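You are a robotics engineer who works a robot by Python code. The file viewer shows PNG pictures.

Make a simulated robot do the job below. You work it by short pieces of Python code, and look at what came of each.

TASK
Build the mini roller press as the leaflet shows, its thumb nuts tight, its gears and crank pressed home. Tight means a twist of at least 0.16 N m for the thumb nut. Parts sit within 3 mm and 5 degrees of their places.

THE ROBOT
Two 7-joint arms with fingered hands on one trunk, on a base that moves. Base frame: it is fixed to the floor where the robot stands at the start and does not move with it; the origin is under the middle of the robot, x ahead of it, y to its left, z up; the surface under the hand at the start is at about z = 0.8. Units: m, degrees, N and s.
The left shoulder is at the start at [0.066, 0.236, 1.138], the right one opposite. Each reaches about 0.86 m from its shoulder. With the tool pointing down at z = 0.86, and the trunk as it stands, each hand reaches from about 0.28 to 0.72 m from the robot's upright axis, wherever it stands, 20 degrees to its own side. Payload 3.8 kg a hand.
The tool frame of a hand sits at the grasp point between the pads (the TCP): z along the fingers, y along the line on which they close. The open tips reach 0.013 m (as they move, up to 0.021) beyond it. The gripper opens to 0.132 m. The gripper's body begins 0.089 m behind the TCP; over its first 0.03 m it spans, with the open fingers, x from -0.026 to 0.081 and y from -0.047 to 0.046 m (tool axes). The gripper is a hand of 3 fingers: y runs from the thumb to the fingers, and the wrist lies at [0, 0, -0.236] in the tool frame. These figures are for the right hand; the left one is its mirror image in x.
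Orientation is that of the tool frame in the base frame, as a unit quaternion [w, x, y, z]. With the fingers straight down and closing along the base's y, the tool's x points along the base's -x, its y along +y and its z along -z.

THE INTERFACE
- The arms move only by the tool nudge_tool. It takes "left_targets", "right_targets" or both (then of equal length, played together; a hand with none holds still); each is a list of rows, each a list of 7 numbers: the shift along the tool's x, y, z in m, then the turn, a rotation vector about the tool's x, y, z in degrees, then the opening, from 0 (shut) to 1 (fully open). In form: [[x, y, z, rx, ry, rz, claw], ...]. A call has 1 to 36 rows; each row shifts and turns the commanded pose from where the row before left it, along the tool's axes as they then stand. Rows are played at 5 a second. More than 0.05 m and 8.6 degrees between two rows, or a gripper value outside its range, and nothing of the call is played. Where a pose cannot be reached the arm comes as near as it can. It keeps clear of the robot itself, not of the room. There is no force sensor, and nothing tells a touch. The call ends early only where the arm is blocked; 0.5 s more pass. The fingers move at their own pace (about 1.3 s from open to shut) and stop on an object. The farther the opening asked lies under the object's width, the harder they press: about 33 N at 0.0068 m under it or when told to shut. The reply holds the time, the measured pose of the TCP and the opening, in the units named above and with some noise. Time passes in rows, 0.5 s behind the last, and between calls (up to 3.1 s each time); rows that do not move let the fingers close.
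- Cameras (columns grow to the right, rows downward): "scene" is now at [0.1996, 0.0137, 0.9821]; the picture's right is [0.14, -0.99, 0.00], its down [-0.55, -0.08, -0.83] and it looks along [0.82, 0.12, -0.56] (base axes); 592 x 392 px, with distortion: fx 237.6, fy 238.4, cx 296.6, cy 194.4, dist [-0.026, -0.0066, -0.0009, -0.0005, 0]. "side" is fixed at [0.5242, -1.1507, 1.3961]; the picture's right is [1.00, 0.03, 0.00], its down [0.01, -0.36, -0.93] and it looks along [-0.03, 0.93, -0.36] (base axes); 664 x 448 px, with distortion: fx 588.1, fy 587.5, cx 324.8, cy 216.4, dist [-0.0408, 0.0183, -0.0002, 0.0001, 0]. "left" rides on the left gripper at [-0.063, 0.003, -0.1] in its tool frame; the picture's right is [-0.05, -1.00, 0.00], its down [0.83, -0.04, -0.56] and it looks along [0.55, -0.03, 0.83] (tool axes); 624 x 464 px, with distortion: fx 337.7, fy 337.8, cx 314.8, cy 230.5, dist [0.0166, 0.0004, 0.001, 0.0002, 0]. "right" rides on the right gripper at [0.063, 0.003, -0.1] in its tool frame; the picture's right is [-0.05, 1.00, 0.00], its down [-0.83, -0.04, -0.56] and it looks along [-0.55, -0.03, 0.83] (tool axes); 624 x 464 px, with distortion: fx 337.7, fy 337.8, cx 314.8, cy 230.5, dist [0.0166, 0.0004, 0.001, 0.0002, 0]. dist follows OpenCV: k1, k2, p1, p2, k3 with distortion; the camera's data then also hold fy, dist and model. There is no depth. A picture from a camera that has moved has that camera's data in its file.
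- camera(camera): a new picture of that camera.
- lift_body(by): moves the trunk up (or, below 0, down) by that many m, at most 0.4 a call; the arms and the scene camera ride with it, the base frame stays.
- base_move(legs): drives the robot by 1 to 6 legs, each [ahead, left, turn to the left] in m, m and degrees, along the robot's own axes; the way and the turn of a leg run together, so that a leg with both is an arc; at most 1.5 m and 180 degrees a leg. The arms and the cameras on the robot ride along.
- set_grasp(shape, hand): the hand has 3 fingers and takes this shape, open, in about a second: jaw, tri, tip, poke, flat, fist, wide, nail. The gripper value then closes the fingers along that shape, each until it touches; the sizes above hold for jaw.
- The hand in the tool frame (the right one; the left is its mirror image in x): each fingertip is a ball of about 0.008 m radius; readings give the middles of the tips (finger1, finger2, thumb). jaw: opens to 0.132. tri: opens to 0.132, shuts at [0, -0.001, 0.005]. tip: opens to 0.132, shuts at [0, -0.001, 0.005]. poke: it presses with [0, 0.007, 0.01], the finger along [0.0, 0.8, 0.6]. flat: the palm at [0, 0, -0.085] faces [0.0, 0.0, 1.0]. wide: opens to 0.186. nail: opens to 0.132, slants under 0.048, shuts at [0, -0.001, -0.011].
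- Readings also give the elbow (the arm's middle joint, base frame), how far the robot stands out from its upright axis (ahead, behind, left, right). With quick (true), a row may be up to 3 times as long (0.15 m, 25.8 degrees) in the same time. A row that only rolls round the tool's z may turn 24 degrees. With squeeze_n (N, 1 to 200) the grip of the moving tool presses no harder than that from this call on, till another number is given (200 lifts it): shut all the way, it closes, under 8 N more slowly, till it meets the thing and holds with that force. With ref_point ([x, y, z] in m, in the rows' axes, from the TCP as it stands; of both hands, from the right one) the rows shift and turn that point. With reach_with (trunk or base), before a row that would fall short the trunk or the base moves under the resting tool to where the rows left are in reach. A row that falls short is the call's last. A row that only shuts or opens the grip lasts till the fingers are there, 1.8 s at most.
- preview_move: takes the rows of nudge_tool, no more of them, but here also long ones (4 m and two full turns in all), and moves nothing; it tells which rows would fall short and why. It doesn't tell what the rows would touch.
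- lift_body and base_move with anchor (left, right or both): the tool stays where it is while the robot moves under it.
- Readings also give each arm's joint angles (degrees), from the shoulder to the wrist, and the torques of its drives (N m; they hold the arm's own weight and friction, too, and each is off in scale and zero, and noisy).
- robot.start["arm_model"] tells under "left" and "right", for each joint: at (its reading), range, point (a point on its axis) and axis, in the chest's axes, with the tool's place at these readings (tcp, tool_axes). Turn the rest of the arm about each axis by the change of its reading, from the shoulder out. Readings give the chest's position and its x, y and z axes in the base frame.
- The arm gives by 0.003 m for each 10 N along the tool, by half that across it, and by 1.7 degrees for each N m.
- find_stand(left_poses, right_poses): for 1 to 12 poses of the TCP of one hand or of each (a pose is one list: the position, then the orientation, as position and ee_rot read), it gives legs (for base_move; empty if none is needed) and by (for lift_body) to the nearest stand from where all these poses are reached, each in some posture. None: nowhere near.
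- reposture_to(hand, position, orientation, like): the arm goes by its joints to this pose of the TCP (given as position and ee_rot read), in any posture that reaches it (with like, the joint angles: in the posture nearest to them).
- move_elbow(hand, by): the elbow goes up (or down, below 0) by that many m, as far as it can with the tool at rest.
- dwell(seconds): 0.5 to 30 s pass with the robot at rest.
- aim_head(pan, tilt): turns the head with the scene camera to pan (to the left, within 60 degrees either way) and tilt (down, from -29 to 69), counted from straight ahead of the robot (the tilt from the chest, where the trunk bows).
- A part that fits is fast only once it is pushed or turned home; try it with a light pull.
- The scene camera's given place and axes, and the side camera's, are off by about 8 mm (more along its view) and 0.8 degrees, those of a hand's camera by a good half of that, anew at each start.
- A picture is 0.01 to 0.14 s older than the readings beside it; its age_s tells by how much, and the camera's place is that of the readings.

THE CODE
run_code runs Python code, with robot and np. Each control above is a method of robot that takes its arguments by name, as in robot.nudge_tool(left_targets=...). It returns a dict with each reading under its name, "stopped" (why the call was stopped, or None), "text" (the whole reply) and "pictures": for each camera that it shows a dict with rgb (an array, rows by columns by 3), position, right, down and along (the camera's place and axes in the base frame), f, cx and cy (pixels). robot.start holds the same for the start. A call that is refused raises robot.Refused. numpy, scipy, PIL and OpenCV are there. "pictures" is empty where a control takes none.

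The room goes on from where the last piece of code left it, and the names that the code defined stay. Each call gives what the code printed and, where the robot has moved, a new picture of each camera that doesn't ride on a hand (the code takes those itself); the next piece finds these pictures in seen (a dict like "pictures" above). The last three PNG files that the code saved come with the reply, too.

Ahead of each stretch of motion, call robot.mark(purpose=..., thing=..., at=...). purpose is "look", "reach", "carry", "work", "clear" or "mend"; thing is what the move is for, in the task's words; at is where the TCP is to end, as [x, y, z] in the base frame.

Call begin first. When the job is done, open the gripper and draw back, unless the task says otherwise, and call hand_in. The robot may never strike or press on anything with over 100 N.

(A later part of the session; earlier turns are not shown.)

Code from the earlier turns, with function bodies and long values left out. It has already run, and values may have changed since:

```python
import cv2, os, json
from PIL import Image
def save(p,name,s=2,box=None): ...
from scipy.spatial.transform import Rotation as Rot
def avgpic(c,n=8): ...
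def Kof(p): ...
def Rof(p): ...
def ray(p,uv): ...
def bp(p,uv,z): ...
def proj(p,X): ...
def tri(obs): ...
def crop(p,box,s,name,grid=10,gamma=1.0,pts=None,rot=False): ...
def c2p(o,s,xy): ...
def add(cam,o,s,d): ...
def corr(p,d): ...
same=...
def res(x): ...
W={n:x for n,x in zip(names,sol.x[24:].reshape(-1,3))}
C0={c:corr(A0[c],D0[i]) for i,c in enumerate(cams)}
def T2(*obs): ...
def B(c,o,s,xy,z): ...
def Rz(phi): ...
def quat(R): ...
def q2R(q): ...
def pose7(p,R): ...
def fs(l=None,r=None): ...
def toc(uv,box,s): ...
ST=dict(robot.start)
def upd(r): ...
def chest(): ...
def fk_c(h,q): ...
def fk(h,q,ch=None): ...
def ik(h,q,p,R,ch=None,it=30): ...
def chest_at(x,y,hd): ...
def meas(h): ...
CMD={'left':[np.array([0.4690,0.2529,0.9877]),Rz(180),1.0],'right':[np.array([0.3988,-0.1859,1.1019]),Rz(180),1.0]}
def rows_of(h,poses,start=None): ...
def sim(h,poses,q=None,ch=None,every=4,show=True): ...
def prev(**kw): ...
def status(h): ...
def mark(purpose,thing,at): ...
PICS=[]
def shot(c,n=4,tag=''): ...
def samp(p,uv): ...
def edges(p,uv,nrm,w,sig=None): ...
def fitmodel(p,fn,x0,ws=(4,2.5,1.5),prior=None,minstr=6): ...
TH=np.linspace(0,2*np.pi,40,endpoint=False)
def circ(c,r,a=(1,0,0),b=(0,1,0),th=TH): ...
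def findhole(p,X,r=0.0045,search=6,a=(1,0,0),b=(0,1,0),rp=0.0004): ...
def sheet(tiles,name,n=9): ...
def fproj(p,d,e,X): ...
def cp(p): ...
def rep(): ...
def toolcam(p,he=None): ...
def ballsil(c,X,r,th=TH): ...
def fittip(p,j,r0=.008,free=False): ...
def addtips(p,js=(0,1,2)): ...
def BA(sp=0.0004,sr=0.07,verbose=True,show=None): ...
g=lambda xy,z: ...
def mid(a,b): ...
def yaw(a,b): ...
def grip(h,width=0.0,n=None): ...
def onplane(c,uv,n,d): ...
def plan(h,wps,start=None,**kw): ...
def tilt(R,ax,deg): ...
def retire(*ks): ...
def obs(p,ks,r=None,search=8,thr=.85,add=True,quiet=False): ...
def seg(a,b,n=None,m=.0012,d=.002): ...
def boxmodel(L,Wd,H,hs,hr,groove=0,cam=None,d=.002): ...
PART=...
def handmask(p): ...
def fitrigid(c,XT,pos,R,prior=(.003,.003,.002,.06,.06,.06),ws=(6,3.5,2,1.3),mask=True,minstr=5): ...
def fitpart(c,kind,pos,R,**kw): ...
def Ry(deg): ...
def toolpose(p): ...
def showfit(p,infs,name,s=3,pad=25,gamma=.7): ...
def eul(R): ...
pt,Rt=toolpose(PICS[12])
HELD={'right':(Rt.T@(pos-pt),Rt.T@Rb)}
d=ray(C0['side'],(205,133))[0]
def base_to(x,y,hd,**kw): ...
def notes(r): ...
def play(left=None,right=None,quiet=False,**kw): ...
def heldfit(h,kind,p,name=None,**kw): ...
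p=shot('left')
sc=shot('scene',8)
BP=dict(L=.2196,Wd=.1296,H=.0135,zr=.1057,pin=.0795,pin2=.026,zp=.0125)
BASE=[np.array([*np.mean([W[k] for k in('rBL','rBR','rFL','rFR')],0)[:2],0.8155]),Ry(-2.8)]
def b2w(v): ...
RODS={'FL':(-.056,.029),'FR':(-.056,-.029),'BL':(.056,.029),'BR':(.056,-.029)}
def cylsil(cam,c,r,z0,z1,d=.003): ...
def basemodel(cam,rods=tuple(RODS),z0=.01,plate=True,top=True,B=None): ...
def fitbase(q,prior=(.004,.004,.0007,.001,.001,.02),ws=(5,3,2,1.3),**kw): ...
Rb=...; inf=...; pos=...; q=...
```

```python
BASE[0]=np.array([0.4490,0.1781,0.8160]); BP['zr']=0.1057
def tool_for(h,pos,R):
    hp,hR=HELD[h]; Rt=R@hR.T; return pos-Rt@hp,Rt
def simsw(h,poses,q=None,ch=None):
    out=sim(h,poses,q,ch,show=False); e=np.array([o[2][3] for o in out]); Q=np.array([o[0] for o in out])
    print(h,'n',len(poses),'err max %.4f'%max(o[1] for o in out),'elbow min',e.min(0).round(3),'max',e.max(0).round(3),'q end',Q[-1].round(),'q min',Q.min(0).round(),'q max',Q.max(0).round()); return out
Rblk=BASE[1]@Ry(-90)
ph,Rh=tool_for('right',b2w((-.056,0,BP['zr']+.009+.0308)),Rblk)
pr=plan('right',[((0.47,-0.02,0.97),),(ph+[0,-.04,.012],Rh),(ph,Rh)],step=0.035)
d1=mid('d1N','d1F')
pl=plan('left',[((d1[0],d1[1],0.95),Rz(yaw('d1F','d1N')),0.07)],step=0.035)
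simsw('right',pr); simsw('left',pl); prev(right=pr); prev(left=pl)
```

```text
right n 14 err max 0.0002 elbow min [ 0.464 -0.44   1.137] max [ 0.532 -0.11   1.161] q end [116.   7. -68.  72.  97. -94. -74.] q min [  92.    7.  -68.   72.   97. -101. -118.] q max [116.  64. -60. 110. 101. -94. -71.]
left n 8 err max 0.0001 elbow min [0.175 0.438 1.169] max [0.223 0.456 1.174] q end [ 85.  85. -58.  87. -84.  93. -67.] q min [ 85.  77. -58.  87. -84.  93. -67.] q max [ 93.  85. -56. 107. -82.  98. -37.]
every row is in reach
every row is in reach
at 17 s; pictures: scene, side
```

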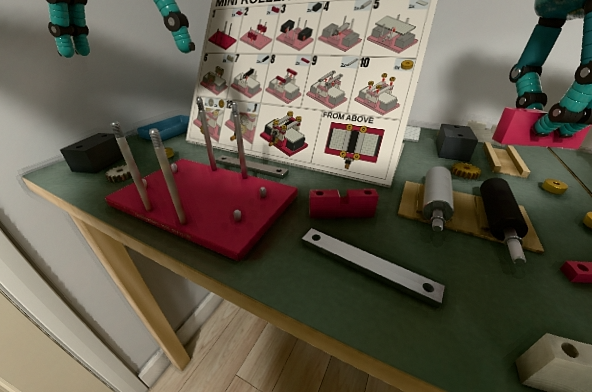

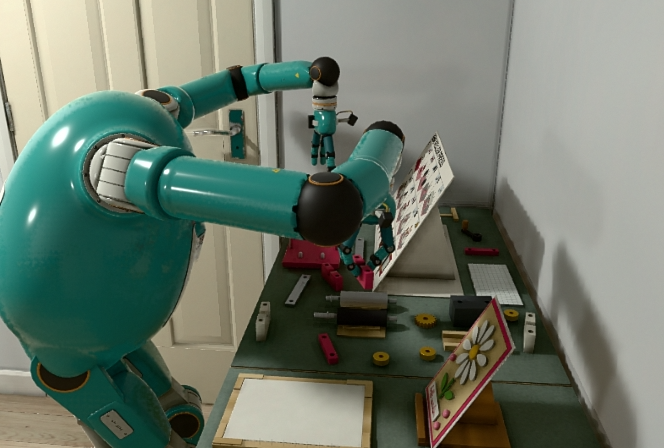

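```python
def sync(h,p,rot=False):
    pt,Rt=toolpose(p); print('sync',h,np.round((pt-CMD[h][0])*1000,1),np.round(np.degrees(Rot.from_matrix(Rt@CMD[h][1].T).as_rotvec()),2)); CMD[h][0]=pt
    if rot: CMD[h][1]=Rt
sync('right',PICS[14]); sync('left',PICS[15])
pr=plan('right',[((0.47,-0.04,0.96),),(ph+[0,-.11,.015],Rh)],step=0.035)
pl=plan('left',[((d1[0],d1[1],0.95),Rz(yaw('d1F','d1N')),0.07)],step=0.03)
play(right=pr,left=pl)
p=shot('right'); heldfit('right','red',p); q=cp(p); obs(p,['r1L','r1R','s1L','s2R','s2L']); pos,Rb,inf=fitbase(q); print(pos,eul(Rb),inf['inl']); showfit(q,[inf],'a.png',4,pad=200)
p=shot('left'); save(p,'b.png',2); obs(p,['d1N','d1F','gW'])
```

```text
sync right [-2.4  1.4 -0.4] [0.06 0.16 0.09]
sync left [-1.3  0.3 -0.7] [ 0.    0.03 -0.04]
left t 19.4 pos [0.4753 0.4419 0.9504] err mm [1.6 1.1 0.4] rot err [-0.24  0.08  0.2 ] w 0.0689 q [84.0, 84.5, -56.2, 86.5, -84.8, 93.8, -67.3] elb [0.1747, 0.4531, 1.1658] tq [11.09, 9.1, 6.99, 0.11, -0.06, -0.02, -0.23]
right t 19.4 pos [0.3939 0.0721 0.9685] err mm [ 0.8 -0.8  0.3] rot err [-0.24  0.18  0.14] w 0.0128 q [110.7, 25.0, -65.5, 100.3, 100.4, -95.6, -63.4] elb [0.5138, -0.2057, 1.1597] tq [13.12, 6.5, 5.3, 0.47, -0.13, 0.14, 0.02]
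held [ 1.96  0.65 -8.24] [-0.78  0.26  6.16] inl 0.66
17 r1L dpx [ 0.8 -1. ] dmm [-0.6 -0.4] r 4.67 inl 1.00
17 s1L dpx [ 0.3 -0.5] dmm [-0.2 -0.2] r 4.58 inl 1.00
17 s2R dpx [ 0.7 -1.2] dmm [-0.9 -0.9] r 4.46 inl 1.00
17 s2L dpx [-1.9 -4.9] dmm [-0.6 -6.2] r 4.49 inl 0.47
[0.4504 0.1787 0.8154] [-2.82 -0.22 -0.35] 0.45722713864306785
18 d1N dpx [-2.8 -1. ] dmm [0.1 2.1] r 4.48 inl 1.00
18 d1F dpx [-3.3 -1.2] dmm [0. 2.] r 4.54 inl 1.00
18 gW dpx [-2.  -1.1] dmm [0.3 1.9] r 4.88 inl 1.00
at 19 s; pictures: scene, side, a.png, b.png
```

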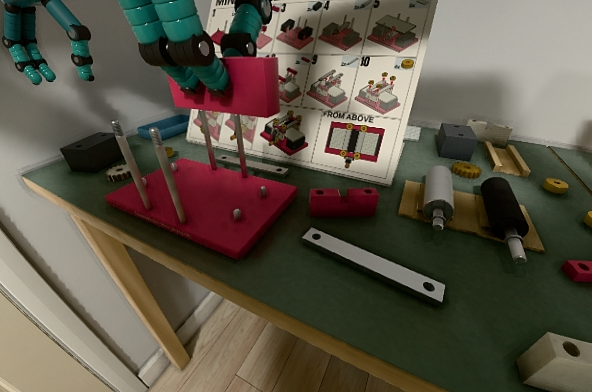

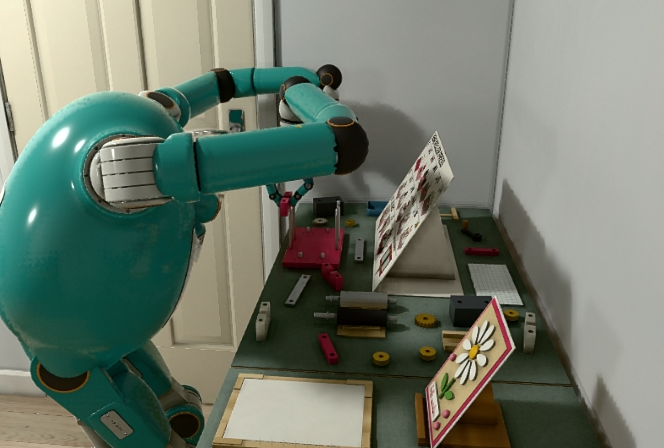

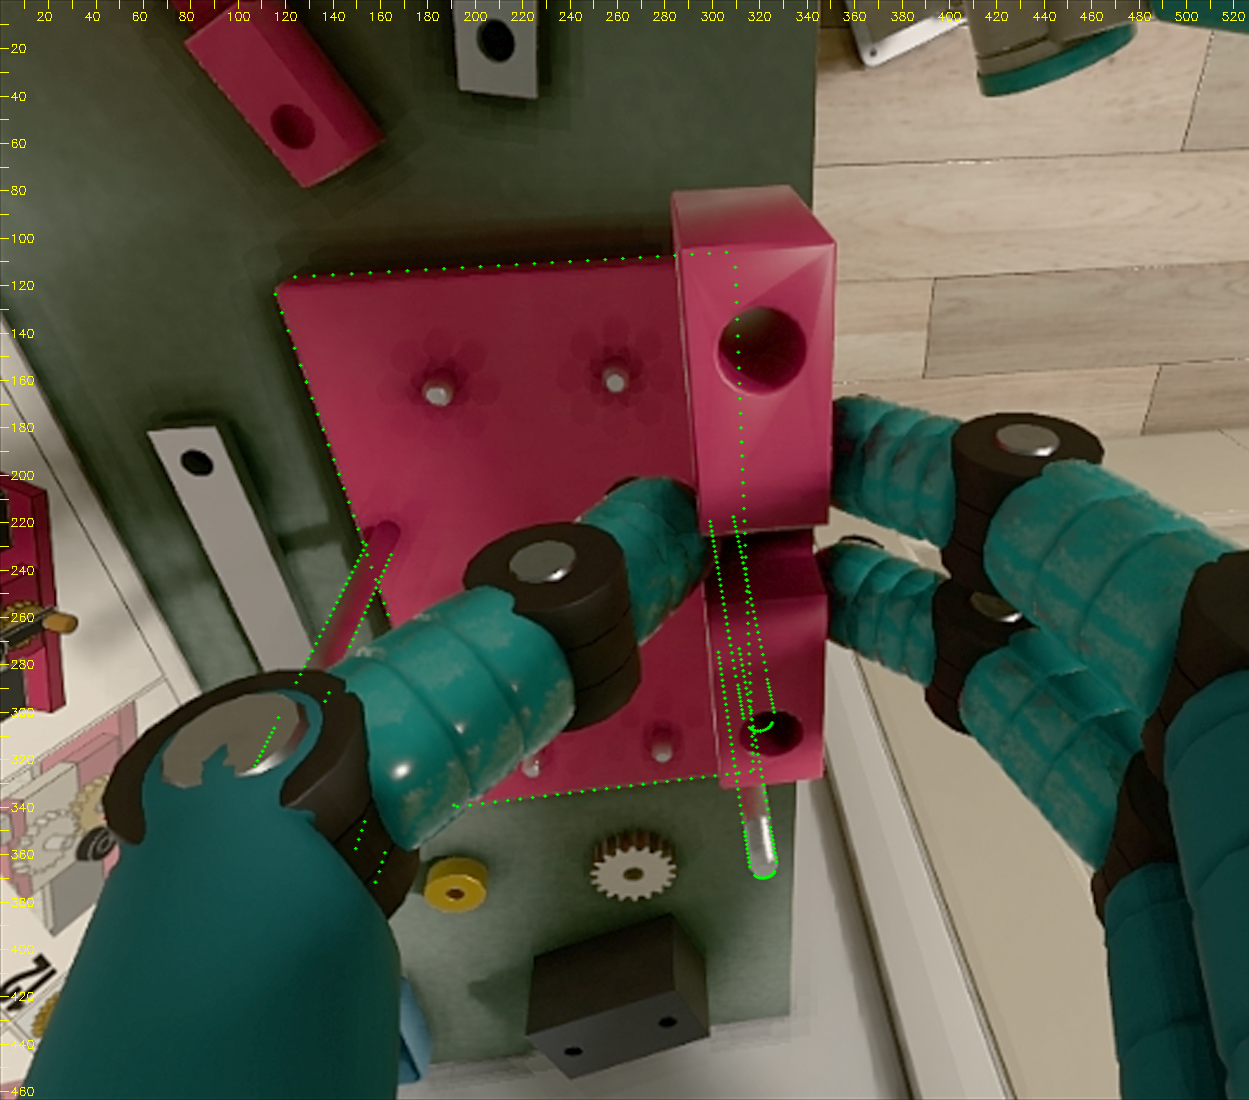

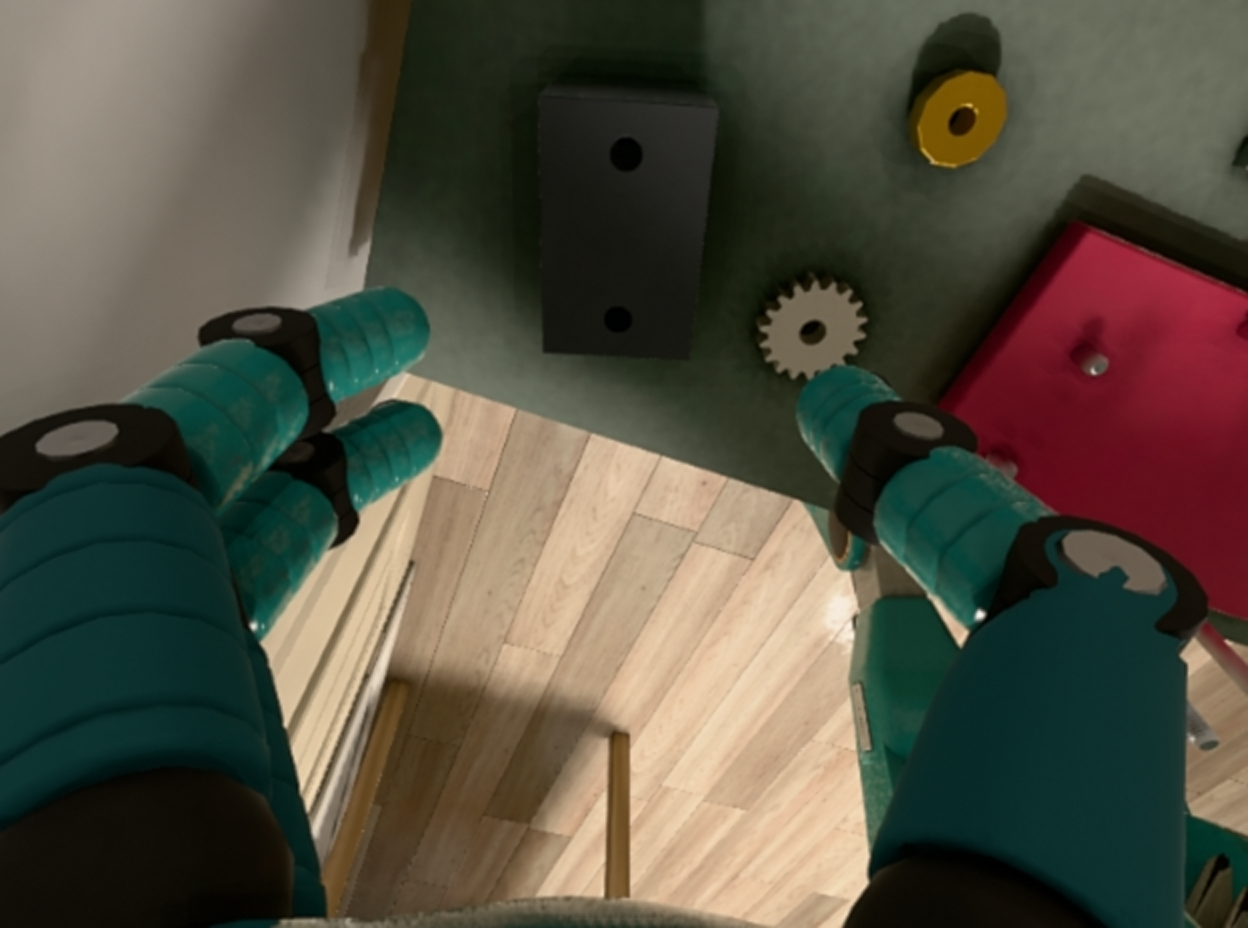

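```python
W['n4']=bp(cp(PICS[18]),(481,60),W['n1'][2]); same[[i for i,g in enumerate(same) if 'n1' in g][0]].append('n4')
obs(PICS[18],['n4'],search=3); obs(PICS[17],['n4','gW','d1N','d1F']); addtips(PICS[18])
BA(0.0005,0.1,show=4); rep()
def fingermask(p):
    if 'fm' in p: return p['fm']
    a=cv2.GaussianBlur(p['rgb'],(5,5),0).astype(float)+3
    m=((a[...,1]>1.7*a[...,0])&(a[...,2]>1.5*a[...,0])).astype(np.uint8)
    if 'tips' in p:
        c=toolcam(p); sg=1 if p['cam']=='right' else -1
        for j,t in enumerate(p['tips']):
            y=abs(t[1])
            if j<2: ch=[(t,.009),((t[0]*1.1,np.interp(y,[.006,.025,.053,.074],[.0226,.040,.060,.069]),-.0095),.0125),((t[0]*1.2,np.interp(y,[.006,.025,.074],[.0374,.049,.066]),-.043),.015),((t[0]*1.3,.035,-.08),.014)]
            else: ch=[(t,.010),((0,-np.interp(y,[.005,.0255,.057,.075],[.0176,.035,.059,.071]),-.0145),.0135),((0,-np.interp(y,[.005,.0255,.075],[.040,.052,.07]),-.044),.017),((0,-.035,-.075),.014)]
            for (a0,r0),(a1,r1) in zip(ch[:-1],ch[1:]):
                X=np.vstack([ballsil(c,np.array(a0,float),r0)[0],ballsil(c,np.array(a1,float),r1)[0]]); Y=(X-c['position'])@Rof(c); Y=Y[Y[:,2]>.01]
                uv=np.clip(np.c_[Y[:,0]/Y[:,2]*c['f']+c['cx'],Y[:,1]/Y[:,2]*c['f']+c['cy']],-3000,3000)
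                if len(uv)>3: cv2.fillConvexPoly(m,cv2.convexHull(uv.astype(np.int32)),1)
    p['fm']=cv2.dilate(m,np.ones((5,5),np.uint8)); return p['fm']
def boxcorners(L,Wd,H,**kw): return np.array([(a*L/2,b*Wd/2,-c*H) for a in(-1,1) for b in(-1,1) for c in(0,1)])
def hullmask(c,X,m=None,grow=3):
    k=np.zeros(c['rgb'].shape[:2],np.uint8); cv2.fillConvexPoly(k,cv2.convexHull(np.clip(np.round(proj(c,X)),-3000,3000).astype(np.int32)),1)
    k=cv2.dilate(k,np.ones((2*grow+1,)*2,np.uint8)); return k if m is None else k|m
def heldmask(p,kind):
    hp,hR=HELD[p['cam']]; return hullmask(toolcam(p),hp+boxcorners(**PART[kind])@hR.T,fingermask(p))
def fitgen(c,fn,x0,prior,ws=(6,3.5,2,1.3,1.3),mask=None,minstr=5,se=1.0):
    x0=np.array(x0,float); x=x0.copy(); prior=np.array(prior,float); H,Wd=c['rgb'].shape[:2]; z6=np.zeros(6)
    P=lambda X: fproj(c,z6,z6,X)
    for w in ws:
        X,T=fn(x); uv=P(X); d=P(X+T*1e-4)-uv; d/=np.linalg.norm(d,axis=1,keepdims=True)+1e-12; n=np.c_[d[:,1],-d[:,0]]
        ok=(uv[:,0]>3)&(uv[:,1]>3)&(uv[:,0]<Wd-4)&(uv[:,1]<H-4)&((X-c['position'])@c['along']>.02)
        Y=(X-c['position'])@Rof(c); ok&=np.hypot(Y[:,0],Y[:,1])<1.7*Y[:,2]
        if mask is not None: ok[ok]=mask[np.round(uv[ok,1]).astype(int),np.round(uv[ok,0]).astype(int)]==0
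        vis=ok.copy()
        off,s=edges(c,uv,n,w); e=uv+off[:,None]*n; ok&=s>minstr; wt=np.clip(s/20,0,1)*ok
        f=lambda y:((P(fn(y)[0])-e)*n).sum(1)
        for it in range(4):
            r=f(x); J=np.stack([(f(x+np.eye(len(x))[k]*1e-5)-r)/1e-5 for k in range(len(x))],1)
            ww=wt**2/(1+(r/max(.4,w/3))**2)/se**2
            A=J.T@(J*ww[:,None])+np.diag(1/prior**2); x=x-np.linalg.solve(A,J.T@(ww*r)+(x-x0)/prior**2)
    r=f(x)
    return x,dict(inl=float(((np.abs(r)<.7)&ok).sum()/max(vis.sum(),1)),n=int(vis.sum()),sd=np.sqrt(np.diag(np.linalg.inv(A))),uv=P(fn(x)[0])[vis],r=r,ok=ok)
def fitrigid(c,XT,pos,R,prior=(.003,.003,.002,.05,.05,.05),mask=True,**kw):
    X,T=XT
    def fn(x):
        R1=Rot.from_rotvec(x[3:]).as_matrix()@R; return pos+x[:3]+X@R1.T,T@R1.T
    x,inf=fitgen(c,fn,np.zeros(6),prior,mask=handmask(c) if mask is True else mask,**kw)
    return pos+x[:3],Rot.from_rotvec(x[3:]).as_matrix()@R,inf
def fitbase(q,mask=True,prior=(.004,.004,.0005,.0008,.0008,.01),ws=(4,2.5,1.5,1.3),**kw):
    return fitrigid(q,basemodel(BASE[1].T@(q['position']-BASE[0]),**kw),*BASE,prior=prior,ws=ws,mask=mask,se=1.5)
for i in (2,15,18,17,14):
    p=PICS[i]; q=cp(p); pos,Rb,inf=fitbase(q,heldmask(p,'red') if p['cam']=='right' else fingermask(p)); print(i,pos,eul(Rb),round(inf['inl'],2),inf['n'],inf['sd'][:3]*1000)
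    if i==17: showfit(q,[inf],'a.png',4,pad=60)
# block dimensions from the pictures where it stood on the table
for i in (9,10,11):
    q=cp(PICS[i]); c0=mid('r2L','r2R'); R0=Ry(yaw('r2L','r2R')); cam=R0.T@(q['position']-c0)
    def fn(x):
        X,T=boxmodel(L=x[4],Wd=x[5],H=x[6],hs=.058,hr=x[7],groove=x[8],cam=cam,d=1); R1=Ry(np.degrees(x[3]))@R0; return c0+x[:3]+X@R1.T,T@R1.T
    x,inf=fitgen(q,fn,[0,0,0,0,.0797,.016,.0308,.00465,.0112],[.002]*3+[.02]+[.002]*5,mask=handmask(q),se=.4); print(i,x*1000,inf['inl'])
```

```text
18 n4 dpx [-0.4  0.4] dmm [-0.3  0.1] r 4.18 inl 1.00
17 n4 dpx [-0.  -2.3] dmm [-1.1 -3.9] r 3.88 inl 1.00
17 gW dpx [-0.4 -1.2] dmm [ 0.2 -2.2] r 4.72 inl 1.00
17 d1N dpx [-0.5 -0.7] dmm [ 0.3 -1.8] r 4.31 inl 1.00
17 d1F dpx [-0.5 -1. ] dmm [ 0.1 -2.4] r 4.10 inl 1.00
cost 92.80829906189386
scene [  0.6   4.  -17.2] [ 0.09 -0.24  0.17] sd [0.7 0.7 0.6] [0.13 0.12 0.11]
side [ 2.6  4.1 -6.3] [ 0.52 -0.31 -0.  ] sd [1.7 1.6 1.9] [0.12 0.12 0.12]
left [ 3.2  5.4 -7.3] [-0.18 -0.14 -0.06] sd [0.3 0.4 0.4] [0.12 0.09 0.08]
right [-1.9 -4.3  9.3] [-0.31  0.15 -0.25] sd [0.2 0.1 0.3] [0.04 0.06 0.06]
left tips rms 0.95
right tips rms 1.3
14 right 6 rms 0.05 [-0.15  0.38 -0.64] [-0.012 -0.065 -0.004] []
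15 left 4 rms 0.06 [ 0.    0.36 -0.11] [ 0.056  0.029 -0.014] []
17 right 7 rms 0.09 [-0.2   0.19  0.94] [ 0.026 -0.046  0.055] []
18 left 4 rms 0.05 [ 0.04 -0.92 -0.19] [-0.085  0.027 -0.042] []
rBL rBR [0.505  0.1754 0.9214] 58.2 -92.8
rFL rFR [0.3931 0.1808 0.9214] 58.0 -92.8
rFL rBL [0.4505 0.2071 0.9214] 112.0 -2.7
rFR rBR [0.4476 0.1491 0.9215] 112.0 -2.8
s1L s1R [ 0.4259 -0.0418  0.8085] 112.1 -100.8
s2L s2R [0.5593 0.1745 0.8087] 112.0 -92.3
r1L r1R [0.4961 0.0004 0.8327] 58.1 -65.5
r2L r2R [ 0.4255 -0.1965  0.8327] 58.0 -85.9
w1L w1R [ 0.3724 -0.1971  0.8392] 57.9 -89.9
w2L w2R [ 0.8625 -0.2221  0.8392] 58.0 -105.9
k1L k1R [ 0.4966 -0.2644  0.8126] 57.9 -74.0
d1N d1F [0.4737 0.4415 0.8425] 51.7 14.3
d2N d2F [ 0.7729 -0.1505  0.8424] 52.3 0.5
pFL pBL [0.453  0.2581 0.8285] 51.7 -2.8
pFR pBR [0.4462 0.0987 0.8285] 51.9 -3.2
pFL pFR [0.4237 0.1797 0.8285] 159.4 -92.5
2 [0.449  0.1782 0.8163] [-2.81  0.01  0.01] 0.71 444 [0.1094 0.1356 0.2584]
15 [0.4494 0.1784 0.8164] [-2.53  0.01  0.01] 0.72 448 [0.118  0.173  0.2992]
18 [0.4503 0.1773 0.8161] [-3.32 -0.   -0.  ] 0.61 64 [0.3223 0.4809 0.3866]
17 [0.4502 0.1791 0.8162] [-2.49 -0.   -0.01] 0.92 99 [0.1937 0.253  0.3382]
14 [0.4494 0.1809 0.8163] [-2.9  0.  -0. ] 0.7 121 [0.3753 0.8931 0.4481]
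9 [-0.06    0.0412 -0.0533 -0.1246 79.5703 16.3464 32.1188  4.6459 12.0494] 0.8493150684931506
10 [ 0.0387 -0.0119  0.0152 -0.1692 79.5259 16.005  31.9389  4.6917 11.9719] 0.8860759493670886
11 [ 0.0279  0.0318 -0.0768 -0.1411 79.632  16.0016 31.998   4.6813 12.526 ] 0.821917808219178
at 19 s; pictures: a.png
```

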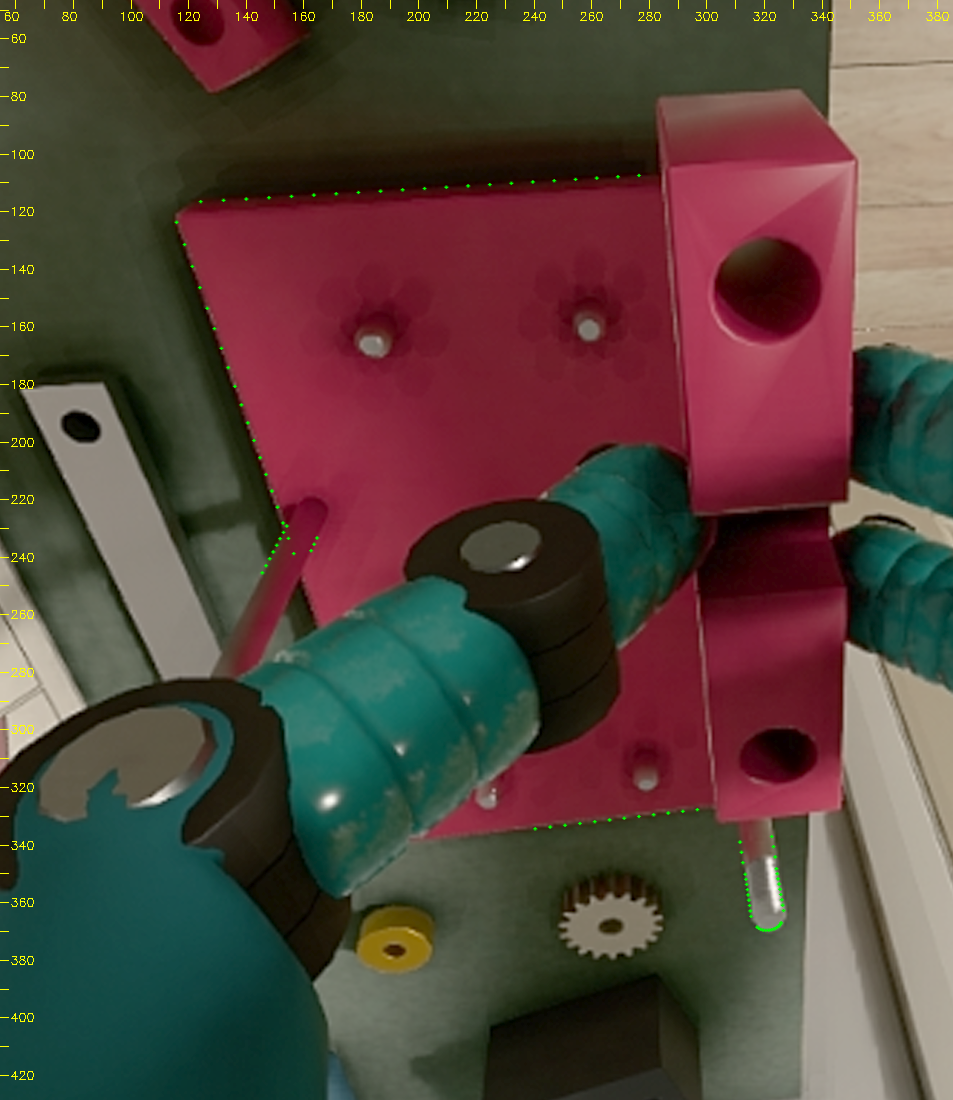

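```python
PART['red'].update(L=.0796,H=.032,groove=.012,hr=.00467); PART['white'].update(L=.0796,H=.0385,groove=.012,hr=.00467); PART['cap'].update(L=.0796,H=.012,Wd=.016,hr=.00467); PART['strap'].update(H=.008); PART['dark'].update(H=.042)
ZT=0.8007
BASE[0]=np.array([0.4495,0.1784,0.8162]); BASE[1]=Ry(-2.65); BP['zr']=.1052; BP['H']=.0145
for i in (12,13,14,17): heldfit('right','red',PICS[i])
sync('right',PICS[17],rot=True)
Rblk=BASE[1]@Ry(-90)
ph,Rh=tool_for('right',b2w((-.056,0,BP['zr']+.008+.032)),Rblk)
play(right=plan('right',[(ph+[0,-.03,.008],Rh),(ph,Rh)],step=0.025))
p=shot('right',6); heldfit('right','red',p); q=cp(p); pos,Rb,inf=fitbase(q,heldmask(p,'red')); print(pos,eul(Rb),inf['inl']); showfit(q,[inf],'a.png',4,pad=60)
crop(shot('scene',8),(70,20,220,170),7,'b.png',gamma=.8)
```

```text
held [ 1.93  1.   -8.04] [-1.    0.6   6.27] inl 0.74
held [ 1.99  0.98 -7.96] [-0.91  0.91  6.44] inl 0.81
held [ 1.98  0.95 -7.95] [-1.01  0.93  6.47] inl 0.82
held [ 1.83  0.72 -8.  ] [-0.74  0.45  6.07] inl 0.74
sync right [0.1 0.4 0.4] [-0.25  0.2   0.13]
right t 21.1 pos [0.3938 0.1826 0.9541] err mm [ 0.3 -0.2  0.7] rot err [ 0.35 -0.17 -0.08] w 0.0128 q [115.5, 6.8, -67.5, 72.6, 95.8, -94.3, -72.6] elb [0.466, -0.114, 1.1575] tq [13.26, 6.08, 4.7, 1.31, -0.2, 0.16, 0.13]
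held [ 1.71  0.68 -7.98] [-0.66  0.21  5.79] inl 0.75
[0.4492 0.1778 0.8166] [-2.69 -0.01  0.  ] 0.8306878306878307
at 21 s; pictures: scene, side, a.png, b.png
```

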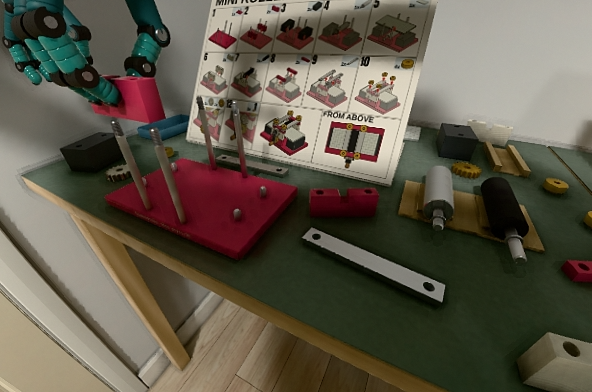

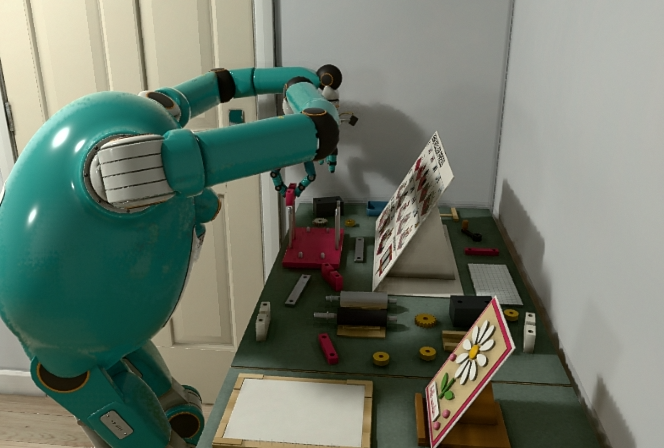

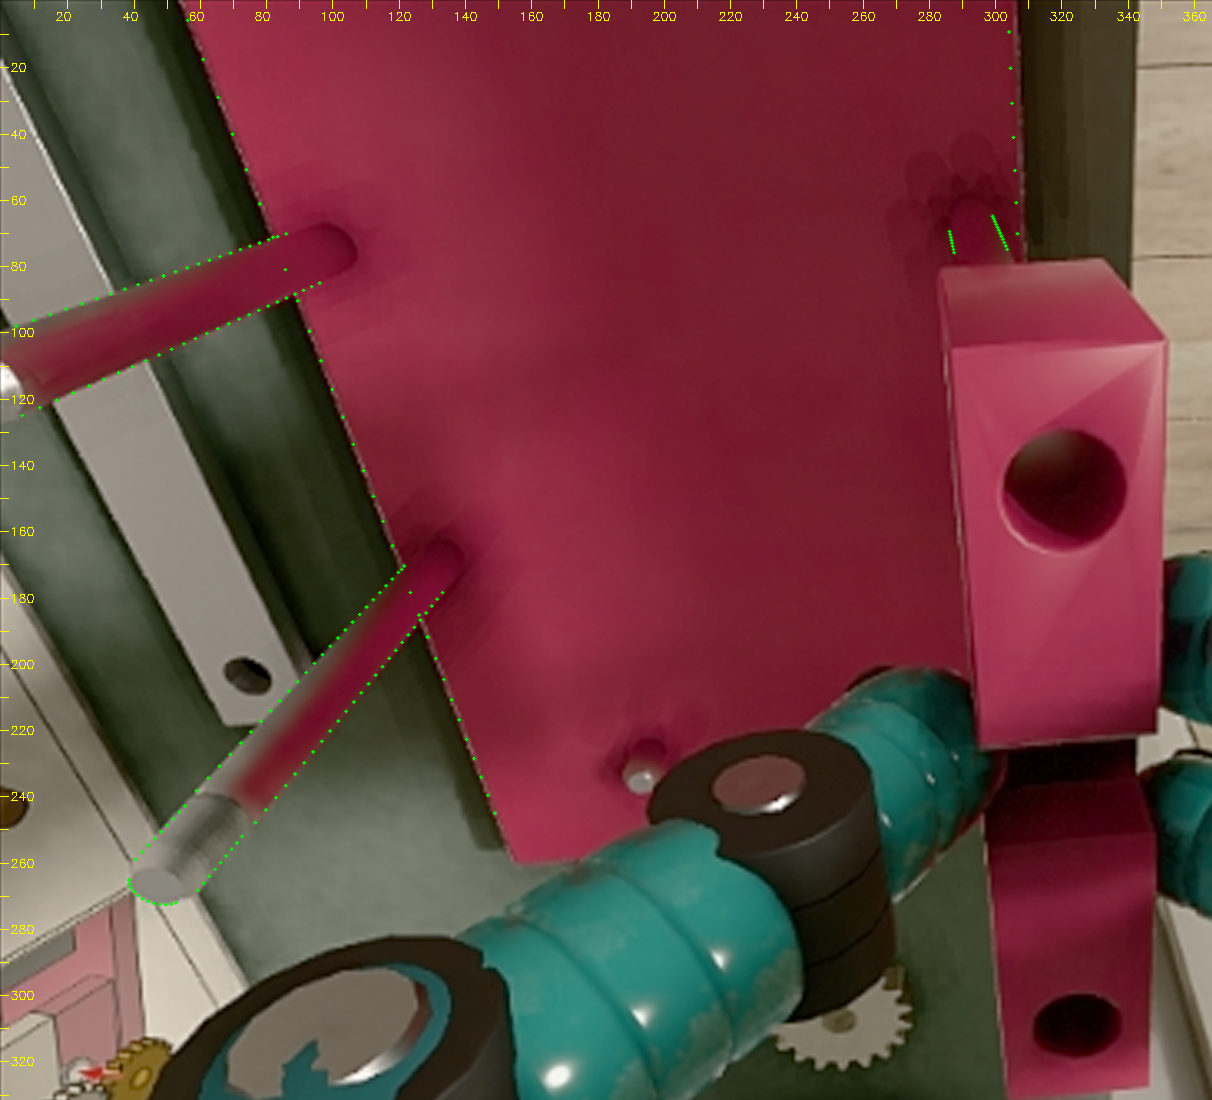

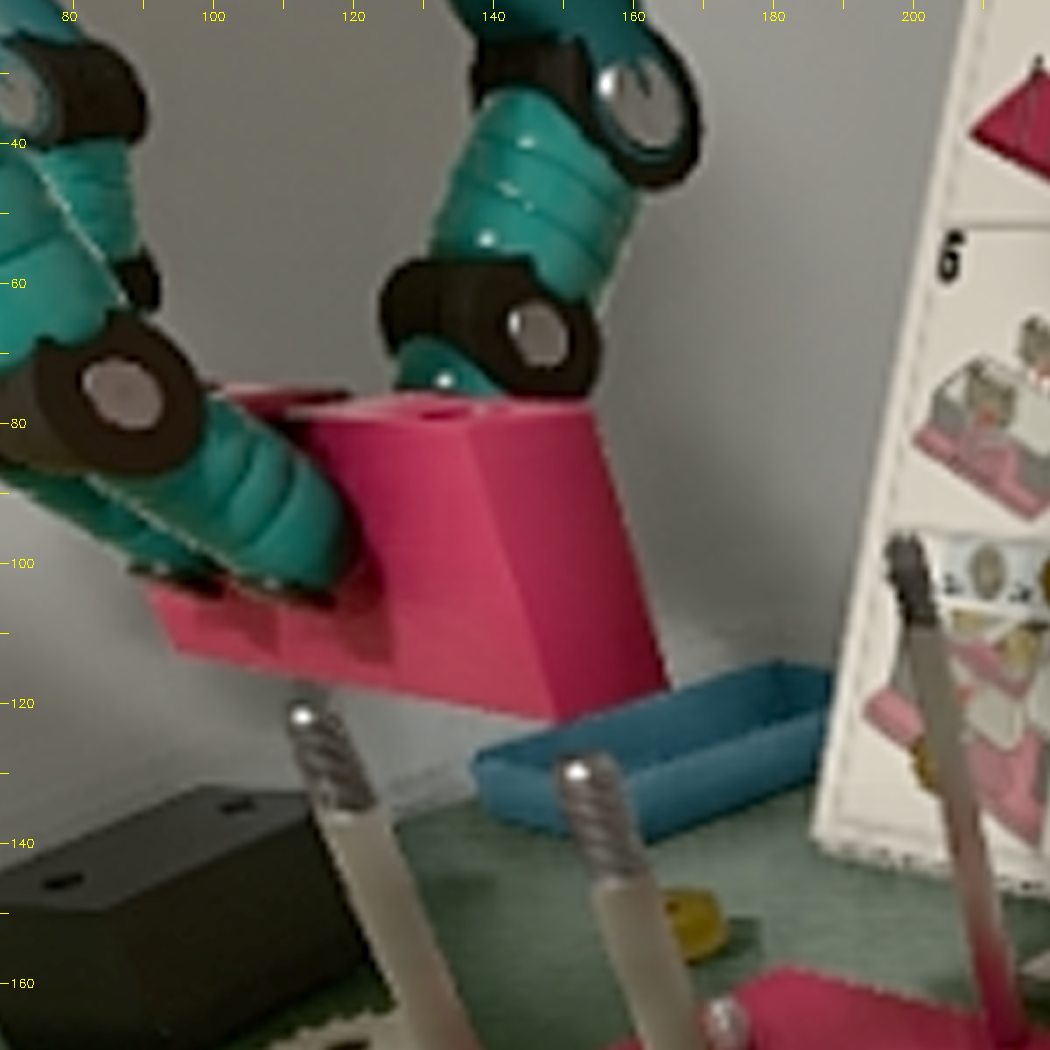

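```python
BP.update(Wd=.130,L=.220)
def rel(p,kind,name=None,upd_held=True,**kw):
    """pose of the held part in the press's frame, from one hand picture"""
    h=p['cam']
    if upd_held: i1=heldfit(h,kind,p)
    q=cp(p); pos,Rb,inf=fitbase(q,heldmask(p,kind),**kw); pt,Rt=toolpose(p); hp,hR=HELD[h]
    a=Rb.T@(pt+Rt@hp-pos); Ra=Rb.T@Rt@hR; H=PART[kind]['H']
    print('base',pos,eul(Rb),'inl %.2f n %d'%(inf['inl'],inf['n']),'| part top',np.round(a*1000,2),'bottom',np.round((a-Ra[:,2]*H)*1000,2),eul(Ra))
    if name: showfit(q,[inf]+([i1] if upd_held else []),name,4,pad=40)
    return a,Ra,pos,Rb
def aim(h,cur,des,Rdes):
    """commanded pose that brings the part from cur=(a,Ra,pos,Rb) to (des,Rdes) in the press's frame"""
    a,Ra,pos,Rb=cur; dR=Rb@Rdes@Ra.T@Rb.T; Rn=dR@CMD[h][1]; hp=HELD[h][0]
    return CMD[h][0]+CMD[h][1]@hp+Rb@(np.array(des)-a)-Rn@hp,Rn
cur=rel(PICS[19],'red')
p1,R1=aim('right',cur,(-.056,0,BP['zr']+.032+.004),Ry(-90)); print((p1-CMD['right'][0])*1000)
play(right=plan('right',[(p1,R1)],step=.004)+plan('right',[(p1-[0,0,.011],R1)],step=.004,start=(p1,R1,0)))
p=shot('right'); cur=rel(p,'red','a.png')
```

```text
held [ 1.71  0.68 -7.98] [-0.66  0.21  5.79] inl 0.75
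base [0.4491 0.1779 0.8166] [-2.76 -0.    0.  ] inl 0.87 n 188 | part top [-56.14  -0.39 144.92] bottom [-56.24  -0.36 112.92] [-89.78   0.05  -0.19]
[ 0.1918  0.3753 -3.7215]
right t 22.7 pos [0.3946 0.183  0.9388] err mm [ 0.9 -0.1  0.2] rot err [0.41 0.02 0.14] w 0.0128 q [114.0, 6.5, -69.2, 72.5, 95.1, -92.6, -73.1] elb [0.4647, -0.1106, 1.1528] tq [13.65, 6.02, 5.04, 0.63, -0.13, 0.09, 0.04]
held [ 1.75  0.67 -7.99] [-0.69  0.28  5.81] inl 0.76
base [0.4484 0.1778 0.8166] [-2.69 -0.01  0.  ] inl 0.90 n 171 | part top [-55.74   0.3  129.98] bottom [-55.82   0.38  97.98] [-89.86   0.16  -0.13]
at 23 s; pictures: scene, side, a.png
```

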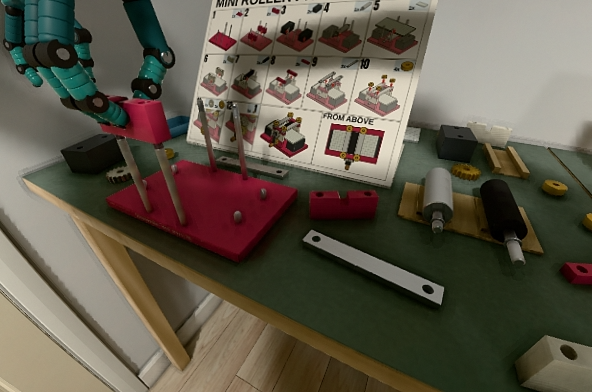

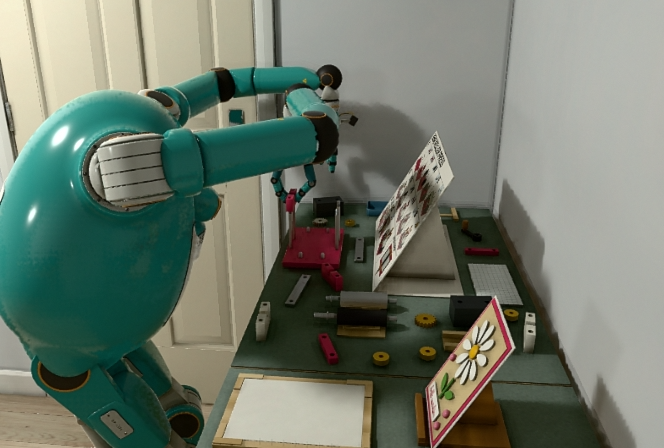

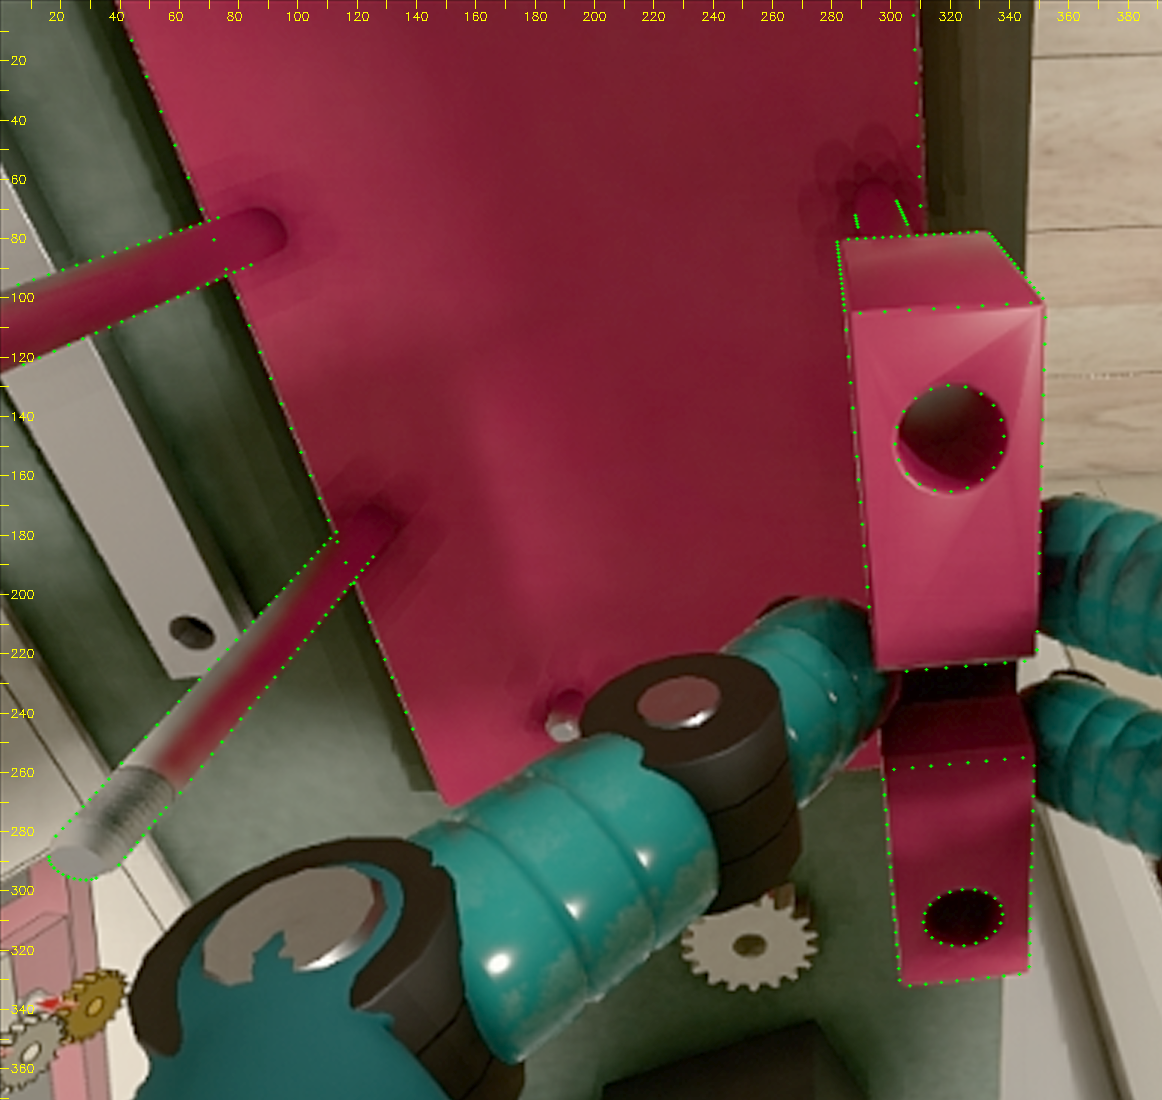

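```python
p1,R1=aim('right',cur,(-.056,0.0002,.032+.045),Ry(-90))
play(right=plan('right',[(p1,R1)],step=.015))
p=shot('right'); cur=rel(p,'red','a.png')
if abs(cur[0][2]-.077)<.002:
    p1,R1=aim('right',cur,(-.056,0.0,.032+.0008),Ry(-90))
    play(right=plan('right',[(p1,R1)],step=.015))
    p=shot('right'); cur=rel(p,'red','b.png')
```

```text
right t 24.3 pos [0.3926 0.1828 0.8845] err mm [-0.8 -0.2 -1.1] rot err [ 0.06 -0.01 -0.18] w 0.0129 q [109.2, 4.8, -72.7, 72.1, 91.1, -89.1, -73.1] elb [0.4627, -0.1107, 1.1209] tq [13.41, 5.22, 5.29, 1.92, -0.18, 0.1, 0.09]
held [ 1.65  0.87 -7.62] [-0.27  0.11  5.73] inl 0.70
base [0.4503 0.178  0.8168] [-2.89 -0.   -0.  ] inl 0.80 n 103 | part top [-56.5   -0.22  76.73] bottom [-56.52  -0.5   44.73] [-89.7   -0.49  -0.04]
right t 25.5 pos [0.394  0.1821 0.8428] err mm [ 0.  -1.2  1.1] rot err [ 0.11 -0.37 -0.23] w 0.0129 q [106.4, 4.2, -76.7, 72.1, 88.8, -84.5, -72.9] elb [0.4647, -0.1158, 1.1008] tq [13.45, 4.48, 5.27, 0.93, -0.15, 0.09, 0.06]
held [ 1.71  0.92 -7.99] [-0.14  0.23  5.45] inl 0.58
base [0.4488 0.1798 0.8163] [-2.64 -0.   -0.  ] inl 0.74 n 73 | part top [-56.32  -0.33  33.65] bottom [-56.32  -0.13   1.65] [-90.32   0.35   0.01]
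at 26 s; pictures: scene, side, a.png, b.png
```

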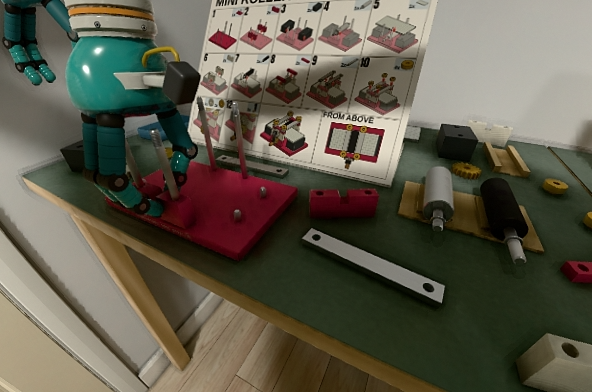

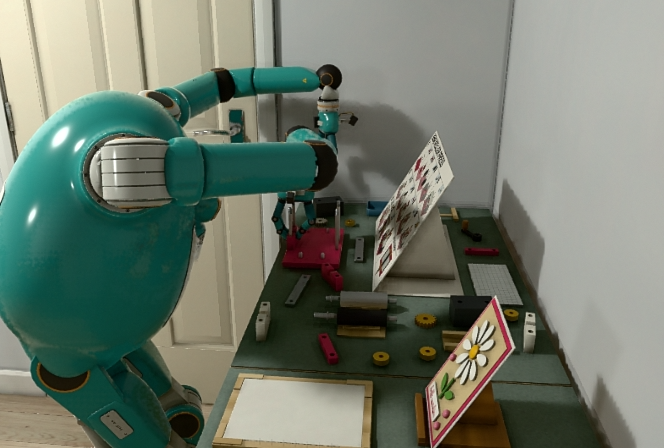

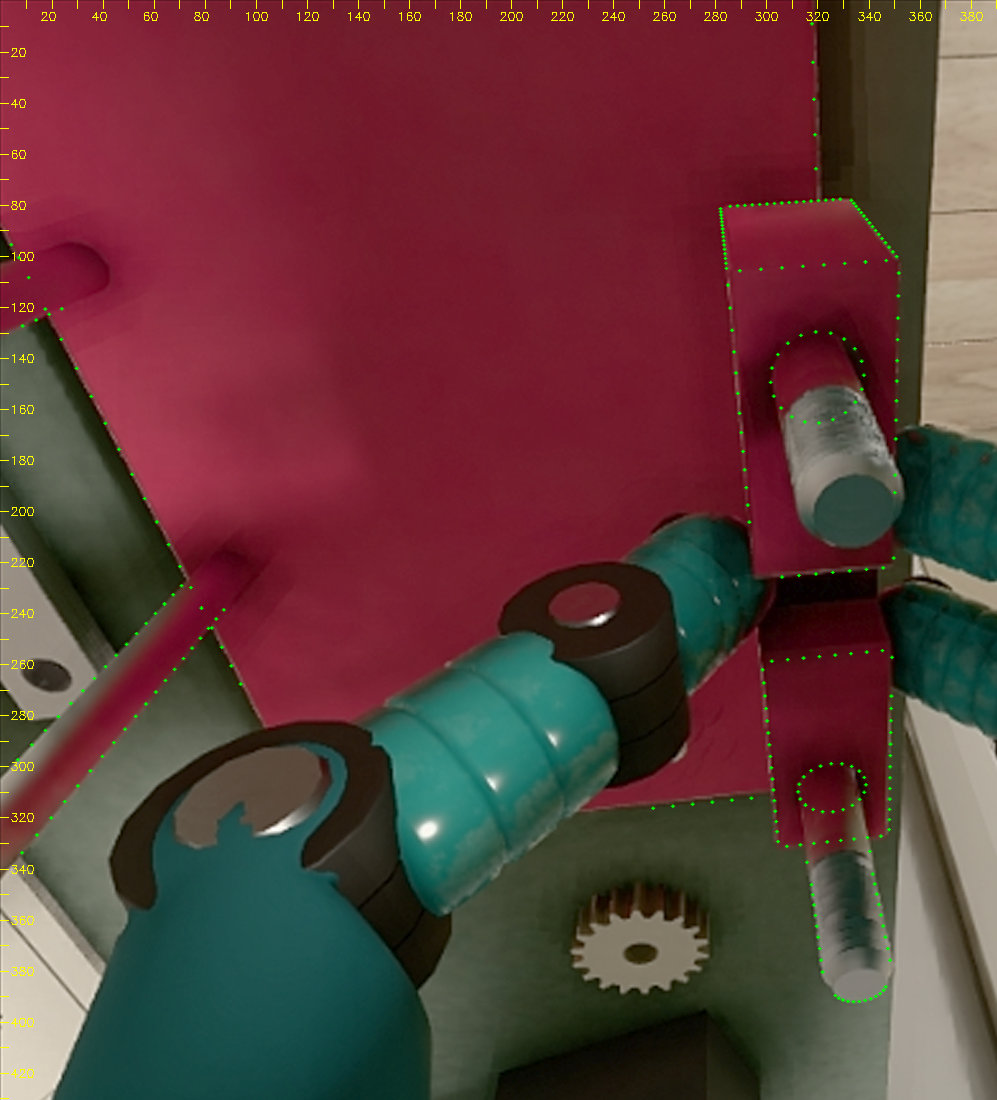

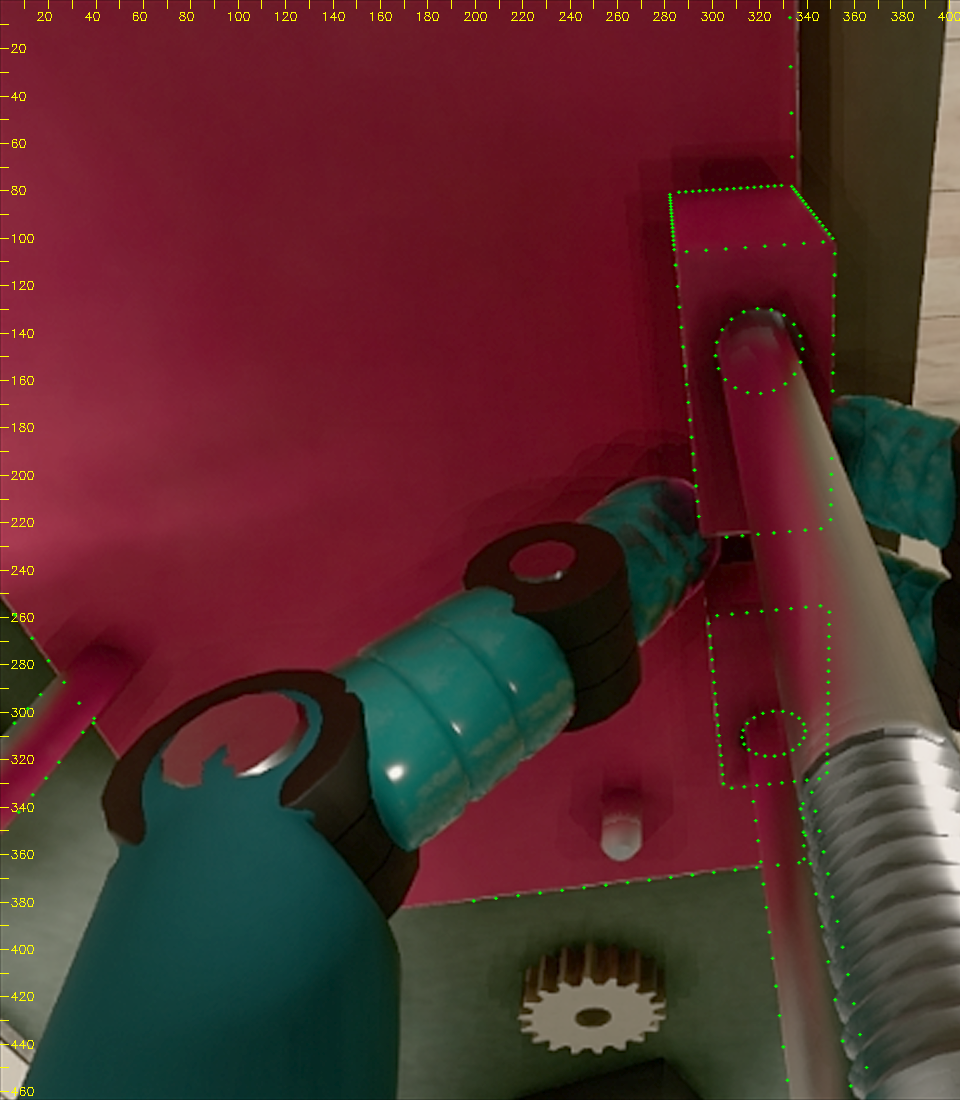

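```python
p0,R0,_=CMD['right']
play(right=[(p0-[0,0,.0008],R0,0.0)],quiet=True)
mark('clear','red bearing block',p0+[0,0,.11])
grip('right',0.036)
c=mid('r1L','r1R'); R=Rz(yaw('r1L','r1R'))
ps=plan('right',[(p0+[0,0,.125],),((0.47,0.05,0.955),R),((c[0],c[1],0.862),R)],step=.035,blend=.025)
k=next(i for i,a in enumerate(ps) if a[0][2]>0.95)
simsw('right',ps); print([np.round(a[0],3).tolist() for a in ps])
```

```text
width 0.0349 tips [[0.0117, 0.0248, 0.0048], [-0.0122, 0.0249, 0.0063], [-0.0004, -0.0274, 0.0037]]
right n 14 err max 0.0001 elbow min [ 0.464 -0.297  1.108] max [ 0.531 -0.112  1.167] q end [  98.   38.  -73.  105.   84.  -89. -102.] q min [  98.    4.  -75.   72.   84.  -96. -102.] q max [116.  38. -68. 105.  97. -86. -72.]
[[0.394, 0.183, 0.857], [0.394, 0.183, 0.888], [0.394, 0.183, 0.92], [0.394, 0.183, 0.95], [0.402, 0.169, 0.965], [0.417, 0.142, 0.963], [0.433, 0.115, 0.961], [0.448, 0.088, 0.958], [0.463, 0.061, 0.955], [0.474, 0.041, 0.938], [0.482, 0.027, 0.912], [0.49, 0.013, 0.885], [0.494, 0.004, 0.869], [0.496, 0.0, 0.862]]
at 27 s; pictures: scene, side
```

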